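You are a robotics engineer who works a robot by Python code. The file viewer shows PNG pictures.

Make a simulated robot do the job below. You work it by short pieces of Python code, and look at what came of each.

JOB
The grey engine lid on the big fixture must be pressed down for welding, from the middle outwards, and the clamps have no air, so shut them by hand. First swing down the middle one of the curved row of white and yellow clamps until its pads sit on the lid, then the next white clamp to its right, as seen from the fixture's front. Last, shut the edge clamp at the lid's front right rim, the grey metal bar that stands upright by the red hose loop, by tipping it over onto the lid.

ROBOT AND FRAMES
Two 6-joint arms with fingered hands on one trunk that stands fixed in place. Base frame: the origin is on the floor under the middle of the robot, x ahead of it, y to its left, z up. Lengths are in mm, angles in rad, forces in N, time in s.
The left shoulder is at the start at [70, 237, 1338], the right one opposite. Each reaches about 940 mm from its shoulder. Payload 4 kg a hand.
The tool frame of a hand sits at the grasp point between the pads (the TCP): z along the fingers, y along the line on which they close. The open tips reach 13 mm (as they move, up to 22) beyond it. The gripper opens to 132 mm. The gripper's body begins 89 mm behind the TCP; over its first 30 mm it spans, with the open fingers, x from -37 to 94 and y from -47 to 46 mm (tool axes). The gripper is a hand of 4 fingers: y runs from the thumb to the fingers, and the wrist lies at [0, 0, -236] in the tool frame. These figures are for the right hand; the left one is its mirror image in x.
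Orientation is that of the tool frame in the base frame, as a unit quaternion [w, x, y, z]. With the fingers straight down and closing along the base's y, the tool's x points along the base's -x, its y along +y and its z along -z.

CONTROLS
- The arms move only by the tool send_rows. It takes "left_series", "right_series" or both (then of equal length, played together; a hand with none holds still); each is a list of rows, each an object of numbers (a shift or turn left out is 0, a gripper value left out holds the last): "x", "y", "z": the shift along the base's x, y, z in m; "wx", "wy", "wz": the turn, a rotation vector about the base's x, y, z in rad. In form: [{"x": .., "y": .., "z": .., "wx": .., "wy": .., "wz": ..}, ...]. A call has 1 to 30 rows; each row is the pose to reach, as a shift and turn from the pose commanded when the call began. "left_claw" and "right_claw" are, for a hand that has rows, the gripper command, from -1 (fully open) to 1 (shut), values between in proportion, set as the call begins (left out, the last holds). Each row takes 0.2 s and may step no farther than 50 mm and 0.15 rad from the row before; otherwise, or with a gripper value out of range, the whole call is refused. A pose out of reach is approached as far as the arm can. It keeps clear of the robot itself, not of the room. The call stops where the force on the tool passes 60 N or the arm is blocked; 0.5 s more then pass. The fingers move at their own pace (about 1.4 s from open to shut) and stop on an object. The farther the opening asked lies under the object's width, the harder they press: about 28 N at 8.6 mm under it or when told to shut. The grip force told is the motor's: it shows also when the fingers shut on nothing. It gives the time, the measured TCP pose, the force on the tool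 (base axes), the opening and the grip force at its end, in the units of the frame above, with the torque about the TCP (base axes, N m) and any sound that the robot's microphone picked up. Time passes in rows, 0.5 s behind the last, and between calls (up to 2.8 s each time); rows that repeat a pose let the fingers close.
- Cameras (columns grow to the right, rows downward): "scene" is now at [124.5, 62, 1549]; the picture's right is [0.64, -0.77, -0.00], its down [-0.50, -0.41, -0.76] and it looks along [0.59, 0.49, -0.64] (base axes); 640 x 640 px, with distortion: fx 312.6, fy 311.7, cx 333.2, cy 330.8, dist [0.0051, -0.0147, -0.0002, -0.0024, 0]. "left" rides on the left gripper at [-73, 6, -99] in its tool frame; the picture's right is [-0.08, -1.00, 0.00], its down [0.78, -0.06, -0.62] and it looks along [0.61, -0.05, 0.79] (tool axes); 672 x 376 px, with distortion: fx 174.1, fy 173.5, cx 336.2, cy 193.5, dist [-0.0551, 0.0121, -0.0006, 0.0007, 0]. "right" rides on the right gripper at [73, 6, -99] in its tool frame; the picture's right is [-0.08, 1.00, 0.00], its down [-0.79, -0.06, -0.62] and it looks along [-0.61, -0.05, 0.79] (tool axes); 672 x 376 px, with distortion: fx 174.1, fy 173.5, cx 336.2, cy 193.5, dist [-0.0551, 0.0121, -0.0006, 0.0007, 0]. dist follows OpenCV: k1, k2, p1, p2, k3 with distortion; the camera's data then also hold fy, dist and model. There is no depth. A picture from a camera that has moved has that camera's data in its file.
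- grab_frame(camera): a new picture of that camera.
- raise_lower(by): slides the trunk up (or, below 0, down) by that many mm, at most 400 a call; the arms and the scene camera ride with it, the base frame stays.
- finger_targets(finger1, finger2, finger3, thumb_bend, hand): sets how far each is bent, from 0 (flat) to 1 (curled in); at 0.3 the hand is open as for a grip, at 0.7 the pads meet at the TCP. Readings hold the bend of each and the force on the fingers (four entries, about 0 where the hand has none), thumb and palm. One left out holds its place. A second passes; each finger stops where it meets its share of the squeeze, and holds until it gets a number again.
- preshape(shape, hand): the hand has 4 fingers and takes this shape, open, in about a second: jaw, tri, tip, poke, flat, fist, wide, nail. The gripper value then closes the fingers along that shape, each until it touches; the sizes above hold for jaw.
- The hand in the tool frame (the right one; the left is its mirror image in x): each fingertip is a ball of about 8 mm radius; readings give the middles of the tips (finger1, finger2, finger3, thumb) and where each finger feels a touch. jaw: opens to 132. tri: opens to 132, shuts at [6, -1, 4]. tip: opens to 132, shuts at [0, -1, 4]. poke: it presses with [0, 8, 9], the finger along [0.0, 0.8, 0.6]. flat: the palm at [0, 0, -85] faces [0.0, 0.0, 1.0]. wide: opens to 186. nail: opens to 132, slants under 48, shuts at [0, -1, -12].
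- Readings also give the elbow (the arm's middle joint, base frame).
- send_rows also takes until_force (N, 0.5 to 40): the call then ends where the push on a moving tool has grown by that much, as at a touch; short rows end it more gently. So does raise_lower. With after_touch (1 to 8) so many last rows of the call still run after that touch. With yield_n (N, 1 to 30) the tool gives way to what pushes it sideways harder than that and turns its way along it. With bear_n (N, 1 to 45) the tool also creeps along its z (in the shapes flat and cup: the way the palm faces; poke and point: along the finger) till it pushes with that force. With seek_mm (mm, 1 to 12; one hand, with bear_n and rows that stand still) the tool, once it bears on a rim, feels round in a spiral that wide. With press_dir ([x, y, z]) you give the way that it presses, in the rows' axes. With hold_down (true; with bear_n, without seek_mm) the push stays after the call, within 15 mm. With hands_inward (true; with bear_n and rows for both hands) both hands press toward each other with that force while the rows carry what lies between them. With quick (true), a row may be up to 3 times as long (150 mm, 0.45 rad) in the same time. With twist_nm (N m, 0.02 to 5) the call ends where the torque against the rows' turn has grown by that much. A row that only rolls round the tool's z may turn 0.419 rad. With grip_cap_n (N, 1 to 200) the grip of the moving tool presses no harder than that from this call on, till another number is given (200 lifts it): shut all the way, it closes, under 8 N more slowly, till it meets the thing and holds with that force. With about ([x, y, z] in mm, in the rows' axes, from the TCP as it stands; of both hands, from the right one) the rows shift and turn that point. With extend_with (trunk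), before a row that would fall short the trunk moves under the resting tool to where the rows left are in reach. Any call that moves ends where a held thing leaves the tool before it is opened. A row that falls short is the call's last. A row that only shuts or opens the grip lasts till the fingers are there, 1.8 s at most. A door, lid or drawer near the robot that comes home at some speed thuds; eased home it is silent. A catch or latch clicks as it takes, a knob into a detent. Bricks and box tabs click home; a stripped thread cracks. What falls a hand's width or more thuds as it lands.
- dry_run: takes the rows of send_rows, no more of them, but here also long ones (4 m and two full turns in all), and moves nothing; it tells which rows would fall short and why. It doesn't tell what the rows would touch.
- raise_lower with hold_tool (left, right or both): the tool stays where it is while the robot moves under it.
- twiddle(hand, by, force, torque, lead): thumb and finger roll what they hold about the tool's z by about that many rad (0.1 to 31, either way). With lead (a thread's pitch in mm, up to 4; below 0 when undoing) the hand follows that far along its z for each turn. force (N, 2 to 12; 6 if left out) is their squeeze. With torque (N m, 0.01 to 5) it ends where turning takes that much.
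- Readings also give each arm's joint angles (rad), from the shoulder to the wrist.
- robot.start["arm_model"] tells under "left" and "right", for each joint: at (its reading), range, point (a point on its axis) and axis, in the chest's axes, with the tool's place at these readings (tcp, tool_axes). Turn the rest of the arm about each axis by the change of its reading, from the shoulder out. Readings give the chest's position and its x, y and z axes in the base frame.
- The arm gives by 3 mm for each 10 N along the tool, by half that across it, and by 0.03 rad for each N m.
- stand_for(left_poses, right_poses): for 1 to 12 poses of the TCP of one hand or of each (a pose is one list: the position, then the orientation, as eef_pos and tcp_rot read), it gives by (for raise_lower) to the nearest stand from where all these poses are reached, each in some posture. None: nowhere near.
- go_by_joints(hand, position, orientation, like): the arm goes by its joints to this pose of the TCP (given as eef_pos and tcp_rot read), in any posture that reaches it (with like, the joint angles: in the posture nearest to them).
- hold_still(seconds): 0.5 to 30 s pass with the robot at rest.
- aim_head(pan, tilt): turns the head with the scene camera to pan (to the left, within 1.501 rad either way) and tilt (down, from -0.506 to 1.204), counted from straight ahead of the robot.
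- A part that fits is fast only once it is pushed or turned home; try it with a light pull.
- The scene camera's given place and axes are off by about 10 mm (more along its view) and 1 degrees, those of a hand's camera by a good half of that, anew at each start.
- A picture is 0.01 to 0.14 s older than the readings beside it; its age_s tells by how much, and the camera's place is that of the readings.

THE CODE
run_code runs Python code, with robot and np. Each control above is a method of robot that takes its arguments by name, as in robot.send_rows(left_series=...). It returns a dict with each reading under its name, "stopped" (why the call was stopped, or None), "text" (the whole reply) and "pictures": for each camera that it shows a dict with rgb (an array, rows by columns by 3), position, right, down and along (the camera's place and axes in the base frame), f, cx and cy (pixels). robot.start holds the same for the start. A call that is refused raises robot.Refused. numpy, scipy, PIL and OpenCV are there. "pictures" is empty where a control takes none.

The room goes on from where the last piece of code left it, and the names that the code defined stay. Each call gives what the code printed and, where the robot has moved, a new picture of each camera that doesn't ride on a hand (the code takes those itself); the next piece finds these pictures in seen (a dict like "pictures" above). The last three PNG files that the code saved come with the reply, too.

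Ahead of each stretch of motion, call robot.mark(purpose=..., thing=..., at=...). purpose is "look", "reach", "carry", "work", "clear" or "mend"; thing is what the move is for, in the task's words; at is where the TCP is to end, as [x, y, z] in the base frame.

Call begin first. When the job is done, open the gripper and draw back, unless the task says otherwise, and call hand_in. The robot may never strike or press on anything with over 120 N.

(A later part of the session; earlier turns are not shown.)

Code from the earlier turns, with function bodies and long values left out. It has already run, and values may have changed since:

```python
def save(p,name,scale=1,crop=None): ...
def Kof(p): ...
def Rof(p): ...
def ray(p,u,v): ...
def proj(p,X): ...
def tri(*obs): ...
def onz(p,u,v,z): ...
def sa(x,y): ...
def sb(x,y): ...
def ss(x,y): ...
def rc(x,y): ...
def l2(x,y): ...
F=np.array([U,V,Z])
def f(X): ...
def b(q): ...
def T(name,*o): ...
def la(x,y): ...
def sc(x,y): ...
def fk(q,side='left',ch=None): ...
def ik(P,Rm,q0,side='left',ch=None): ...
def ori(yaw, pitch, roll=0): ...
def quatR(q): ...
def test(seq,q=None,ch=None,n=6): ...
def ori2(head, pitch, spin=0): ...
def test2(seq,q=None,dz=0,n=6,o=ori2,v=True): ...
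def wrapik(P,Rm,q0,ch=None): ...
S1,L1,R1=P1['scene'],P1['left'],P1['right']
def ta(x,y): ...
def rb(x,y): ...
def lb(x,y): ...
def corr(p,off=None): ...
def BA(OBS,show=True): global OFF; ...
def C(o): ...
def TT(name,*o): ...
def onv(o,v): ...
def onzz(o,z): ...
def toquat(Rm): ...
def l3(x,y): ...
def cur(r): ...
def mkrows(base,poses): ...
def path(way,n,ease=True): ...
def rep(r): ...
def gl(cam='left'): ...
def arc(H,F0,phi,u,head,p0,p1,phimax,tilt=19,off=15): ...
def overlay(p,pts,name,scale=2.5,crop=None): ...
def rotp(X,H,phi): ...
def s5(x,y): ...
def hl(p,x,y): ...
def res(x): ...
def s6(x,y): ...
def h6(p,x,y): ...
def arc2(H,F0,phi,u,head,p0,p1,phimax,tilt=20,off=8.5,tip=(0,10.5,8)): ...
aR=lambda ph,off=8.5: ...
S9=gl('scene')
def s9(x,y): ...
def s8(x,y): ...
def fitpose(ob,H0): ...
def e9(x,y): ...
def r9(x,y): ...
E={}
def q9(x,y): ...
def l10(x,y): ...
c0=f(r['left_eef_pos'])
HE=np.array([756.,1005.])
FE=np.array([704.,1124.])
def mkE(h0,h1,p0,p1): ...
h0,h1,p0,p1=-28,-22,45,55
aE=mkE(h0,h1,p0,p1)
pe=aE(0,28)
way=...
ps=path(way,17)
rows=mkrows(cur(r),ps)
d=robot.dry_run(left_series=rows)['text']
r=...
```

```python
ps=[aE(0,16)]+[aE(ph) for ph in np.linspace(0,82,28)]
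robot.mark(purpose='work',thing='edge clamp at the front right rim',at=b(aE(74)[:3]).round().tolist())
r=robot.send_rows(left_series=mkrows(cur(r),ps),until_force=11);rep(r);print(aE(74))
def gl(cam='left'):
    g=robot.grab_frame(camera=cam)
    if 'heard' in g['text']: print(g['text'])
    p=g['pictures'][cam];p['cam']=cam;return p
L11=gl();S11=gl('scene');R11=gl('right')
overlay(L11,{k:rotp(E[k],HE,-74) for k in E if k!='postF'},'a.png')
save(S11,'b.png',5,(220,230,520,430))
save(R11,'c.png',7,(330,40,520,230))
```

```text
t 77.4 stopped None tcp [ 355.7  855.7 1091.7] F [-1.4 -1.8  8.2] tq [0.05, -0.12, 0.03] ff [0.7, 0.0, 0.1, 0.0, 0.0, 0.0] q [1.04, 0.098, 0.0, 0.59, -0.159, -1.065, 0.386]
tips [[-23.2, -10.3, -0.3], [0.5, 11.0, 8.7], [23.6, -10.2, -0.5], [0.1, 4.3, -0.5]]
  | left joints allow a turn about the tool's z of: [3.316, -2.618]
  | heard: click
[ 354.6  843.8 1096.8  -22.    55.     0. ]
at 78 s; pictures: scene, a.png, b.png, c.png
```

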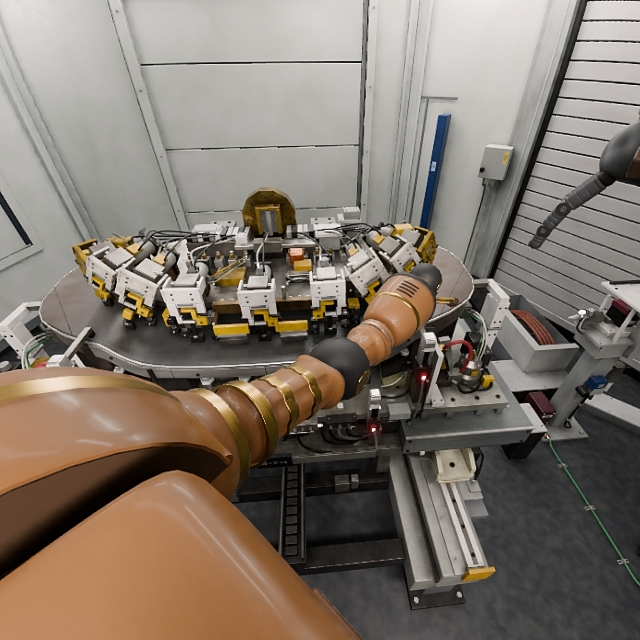

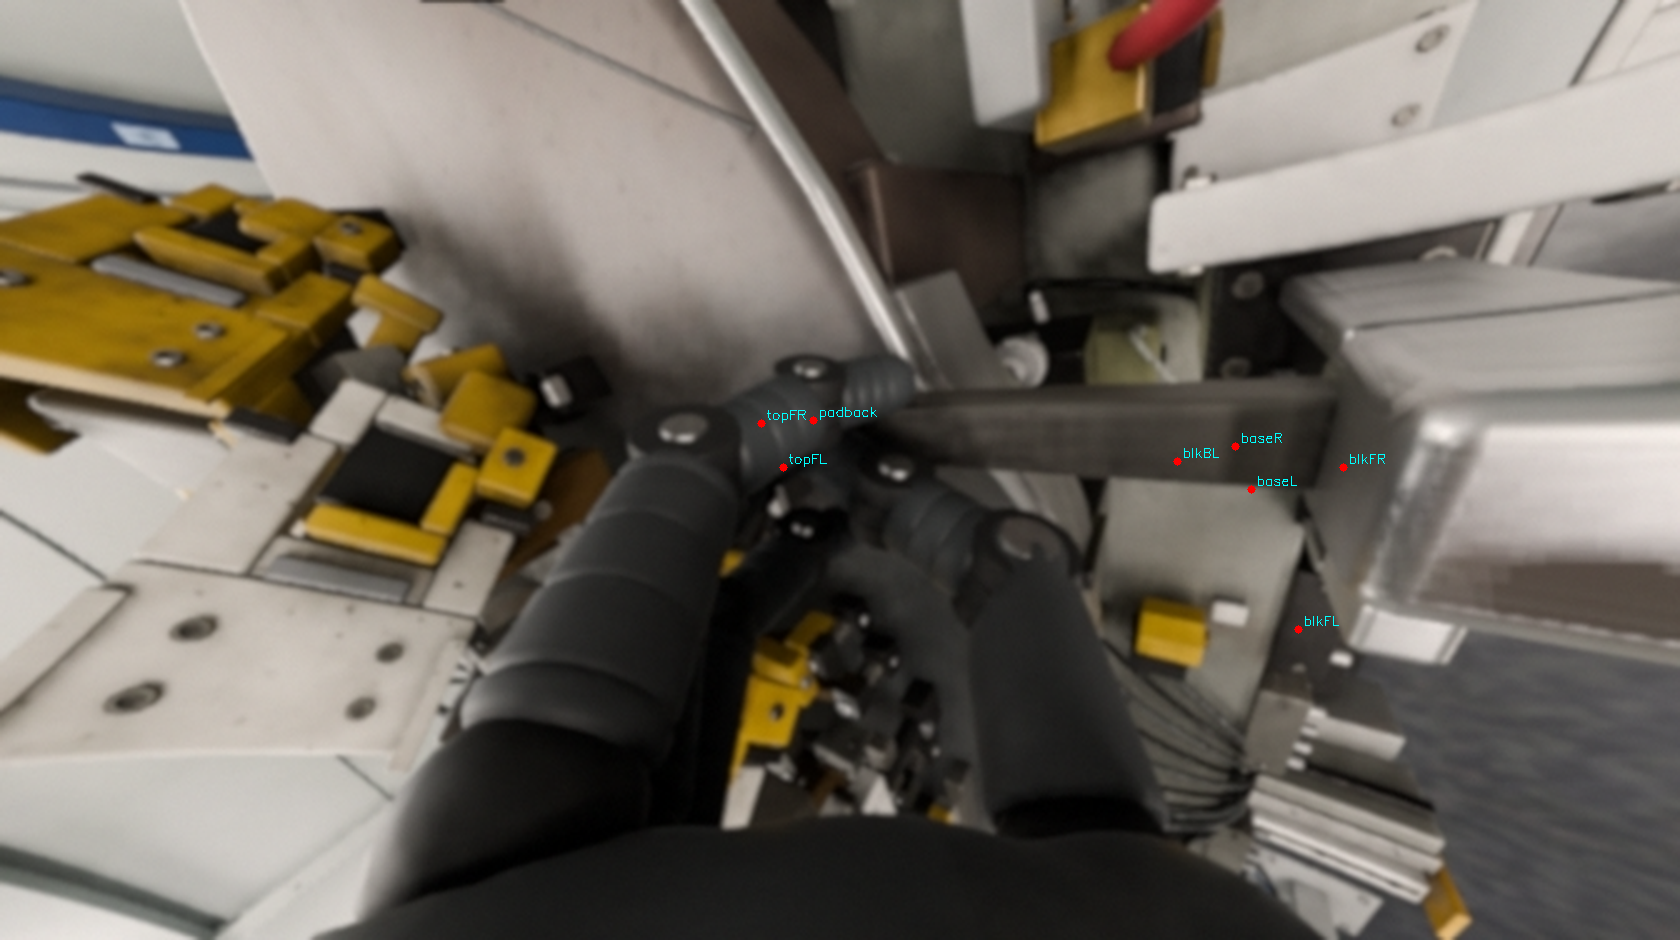

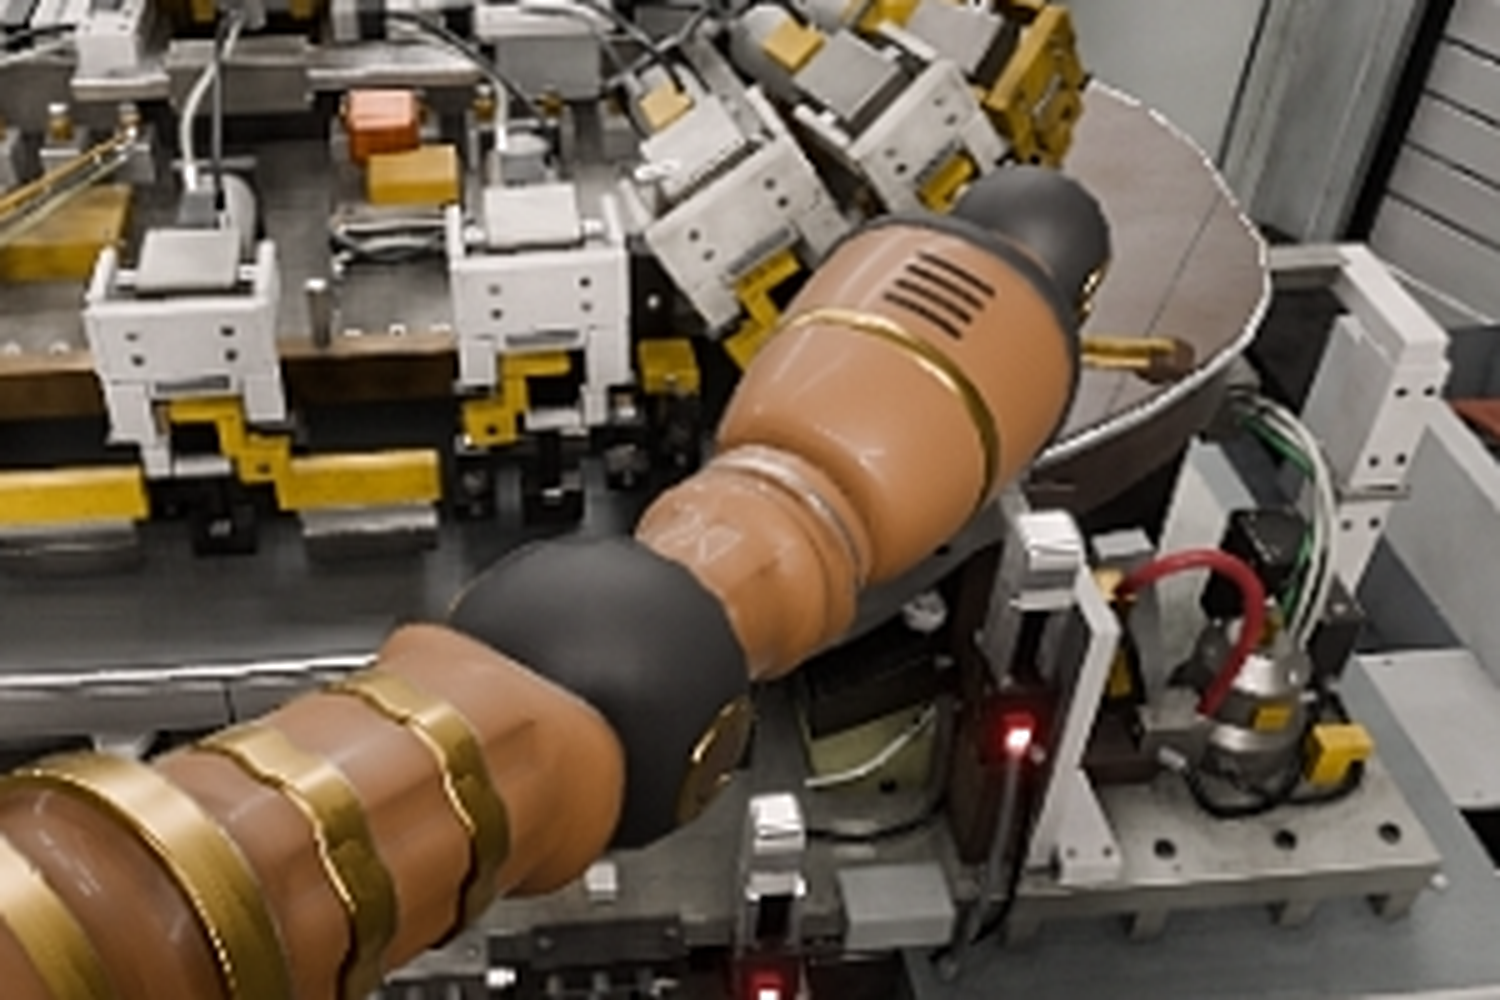

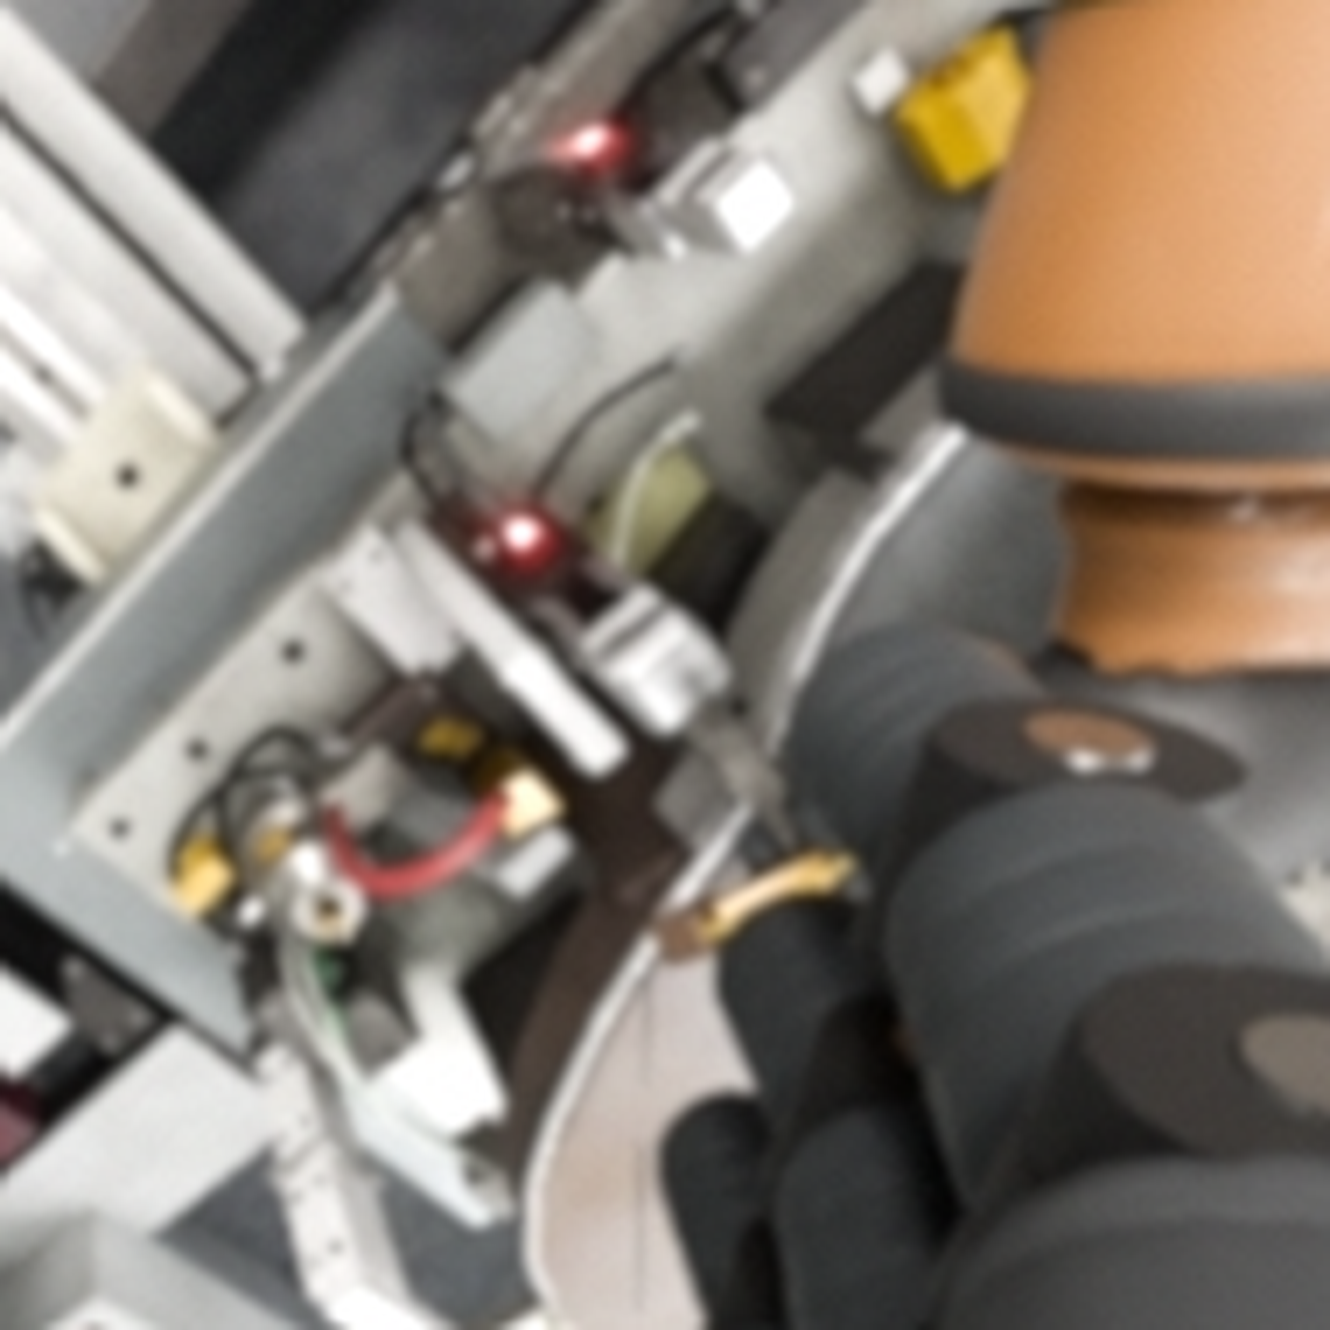

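```python
c1=f(r['left_eef_pos'])
way=[(*c1,-22,56,0),(352,846,1140,-22,54,0),(320,800,1215,-18,48,0),(225,715,1260,-12,38,0)]
ps=path(way,11,ease=False);rows=mkrows(cur(r),ps)
d=robot.dry_run(left_series=rows)['text'];print(d)
if 'every row is in reach' in d:
    robot.mark(purpose='clear',thing='edge clamp at the front right rim',at=b(ps[-1][:3]).round().tolist())
    r=robot.send_rows(left_series=rows,left_claw=-1);rep(r)
    L12=gl();S12=gl('scene');R12=gl('right')
    save(L12,'a.png',2.5)
    save(S12,'b.png',3.4,(10,200,520,430))
    save(R12,'c.png',7,(330,40,520,230))
```

```text
every row is in reach
left fingertips at the last pose, as now bent (base frame): [[674.0, 327.0, 1244.0], [676.0, 355.0, 1254.0], [649.0, 365.0, 1244.0], [665.0, 348.0, 1253.0]]
t 80.5 stopped None tcp [ 223.5  715.2 1250.6] F [-0.1 -0.4  0.7] tq [0.0, 0.05, 0.01] ff [0.1, 0.1, 0.1, 0.0, 0.0, 0.0] q [0.506, 0.042, 0.0, 1.963, -0.401, -1.655, 0.354]
tips [[-23.0, 74.5, 5.1], [0.5, 74.4, 5.0], [23.0, 73.8, 4.9], [-0.4, -75.6, 3.3]]
  | left joints allow a turn about the tool's z of: [3.316, -2.618]
at 80 s; pictures: scene, a.png, b.png, c.png
```

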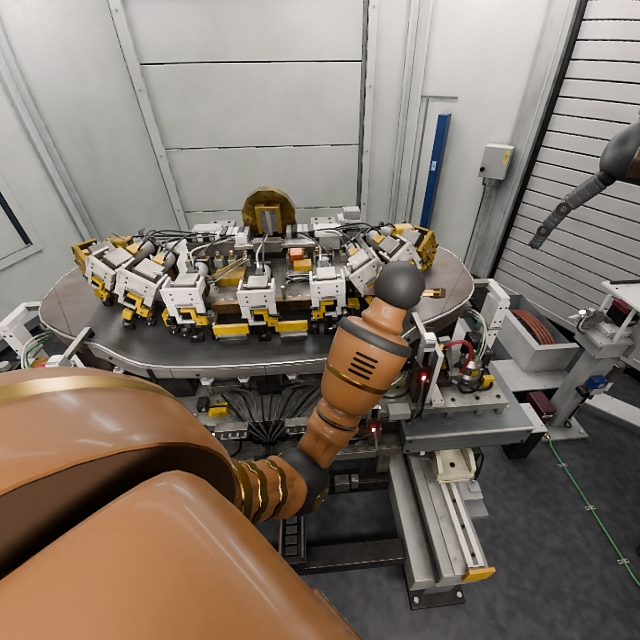

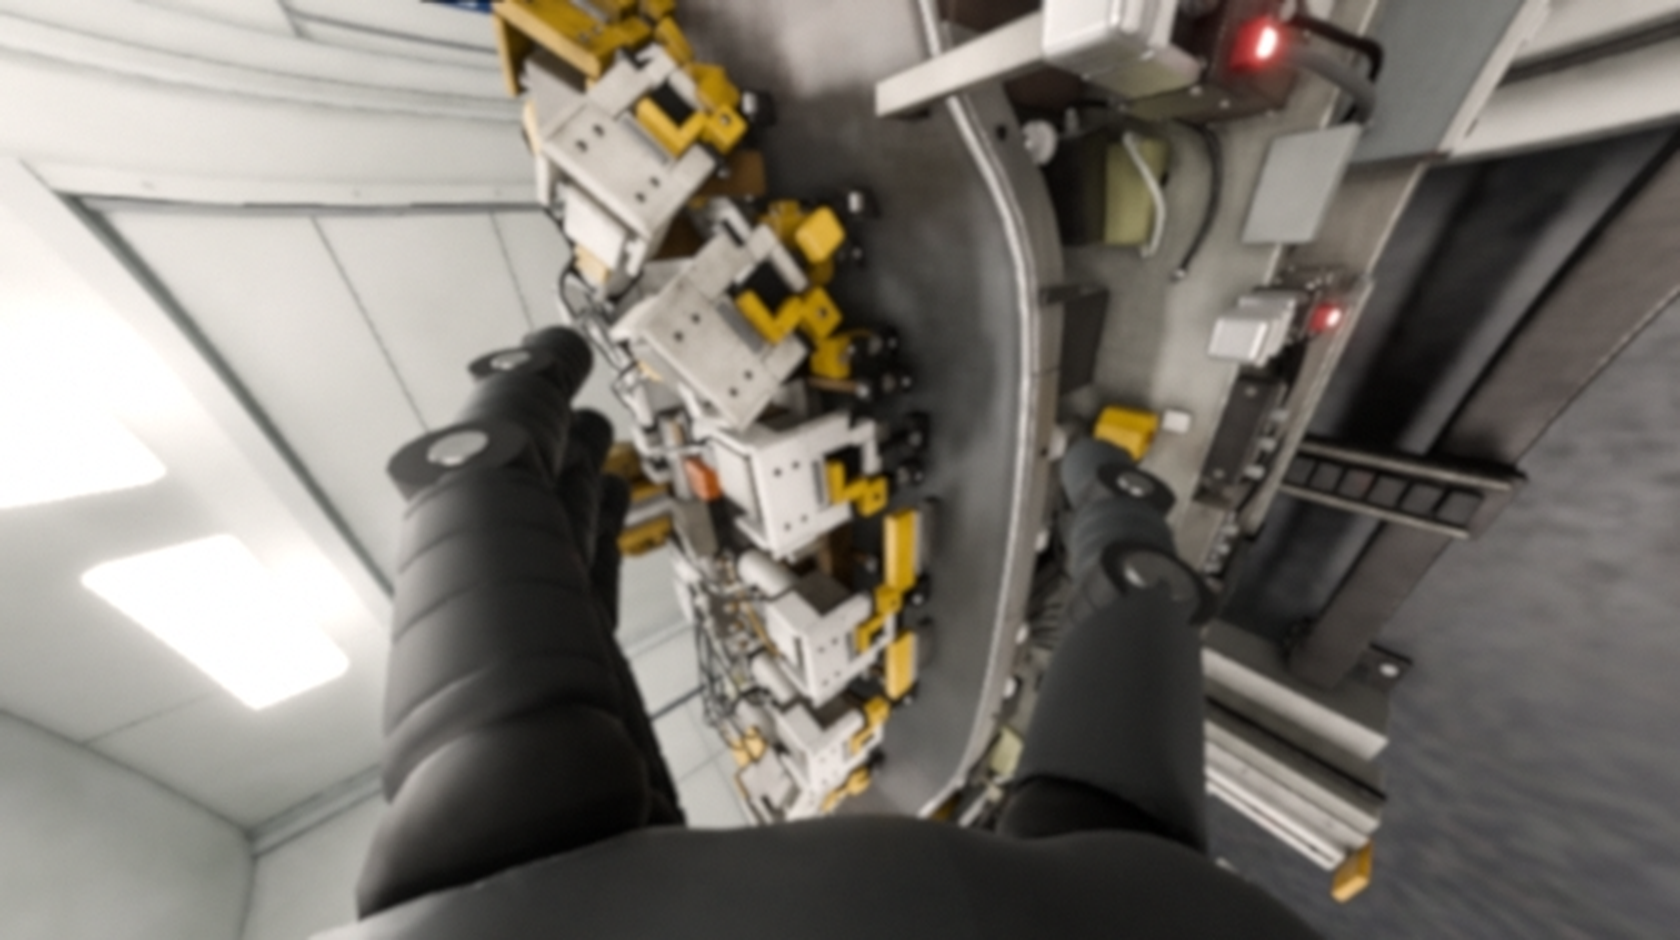

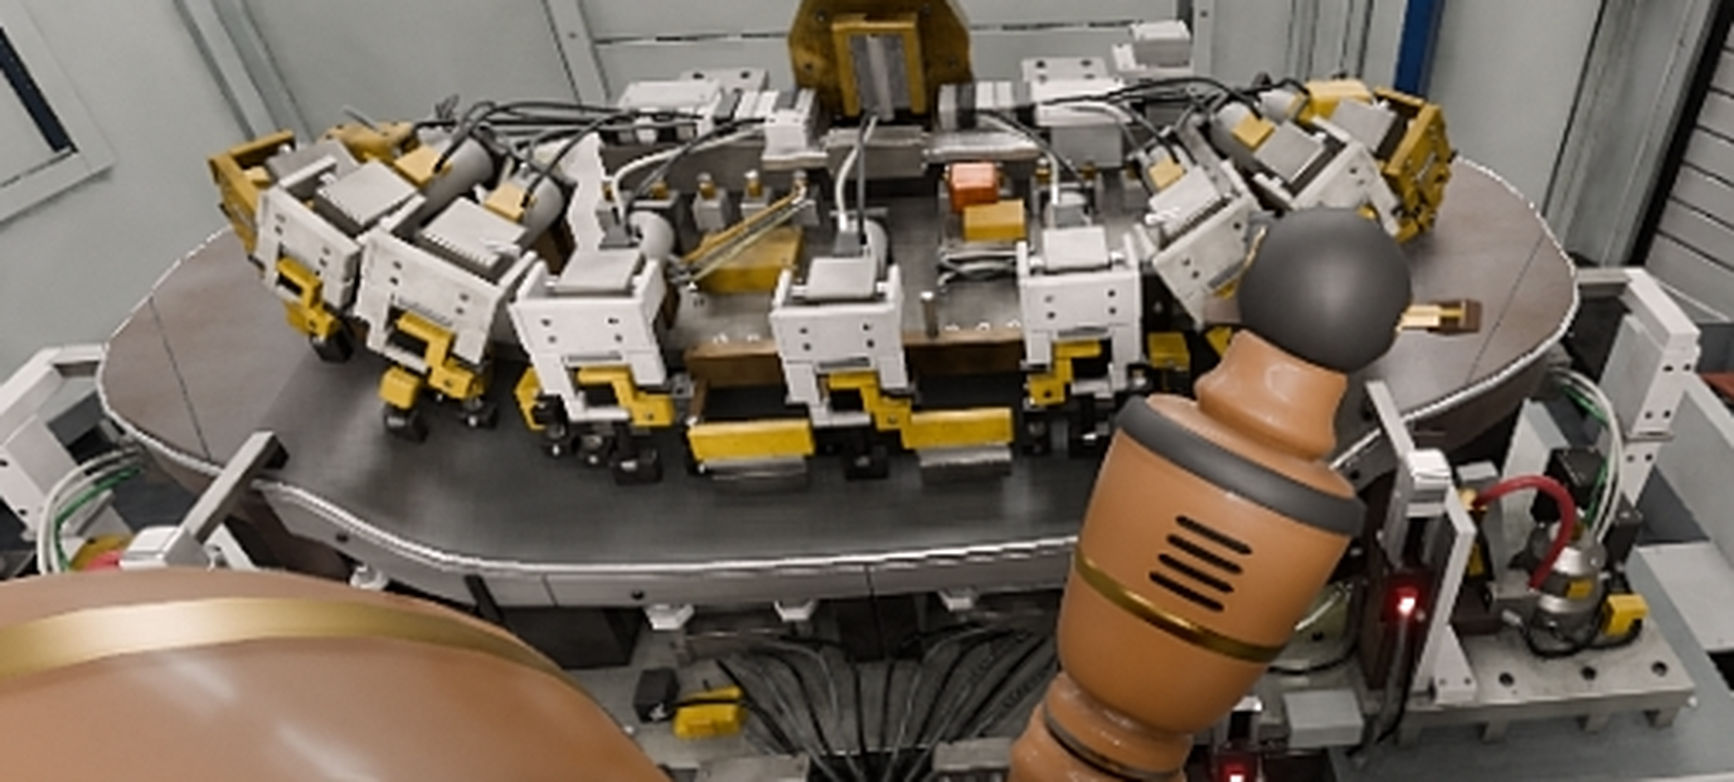

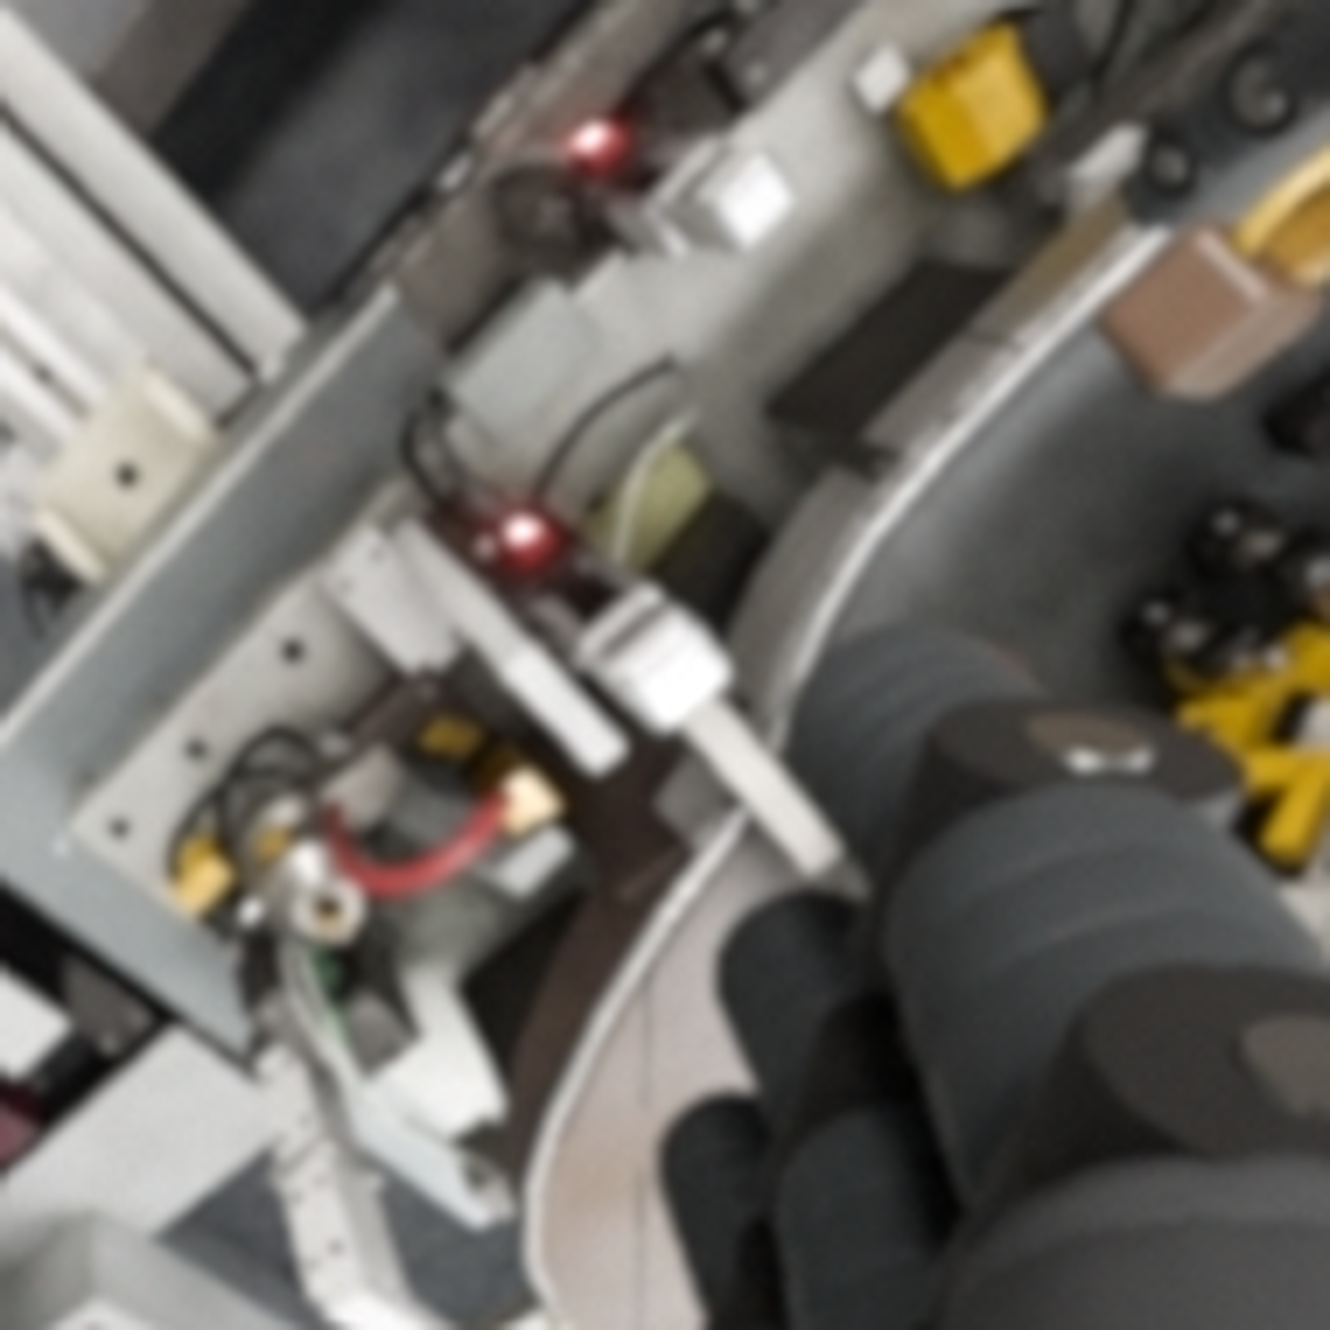

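```python
def r12(x,y): return (R12,330+x/7-.5,40+y/7-.5)
def s12(x,y): return (S12,10+x/3.4-.5,200+y/3.4-.5)
TT('tip L',hl(L12,878,115),r12(842,852),s12(1367,384))
TT('tip R',hl(L12,877,83),r12(806,880),s12(1384,381))
TT('base L',hl(L12,1042,62),r12(715,700))
TT('base R',hl(L12,1042,12),r12(685,728))
```

```text
tip L [ 352.8  878.2 1082.3] [1.0, 0.7, 1.7]
tip R [ 369.8  880.8 1080.9] [0.6, 0.0, 0.6]
base L [ 351.6  774.9 1079.6] [2.4, 2.4]
base R [ 366.7  772.4 1086.4] [1.5, 1.5]
at 80 s; pictures: none, as the robot has not moved
```

Request:
hand_in()

```text
Handed in.
```

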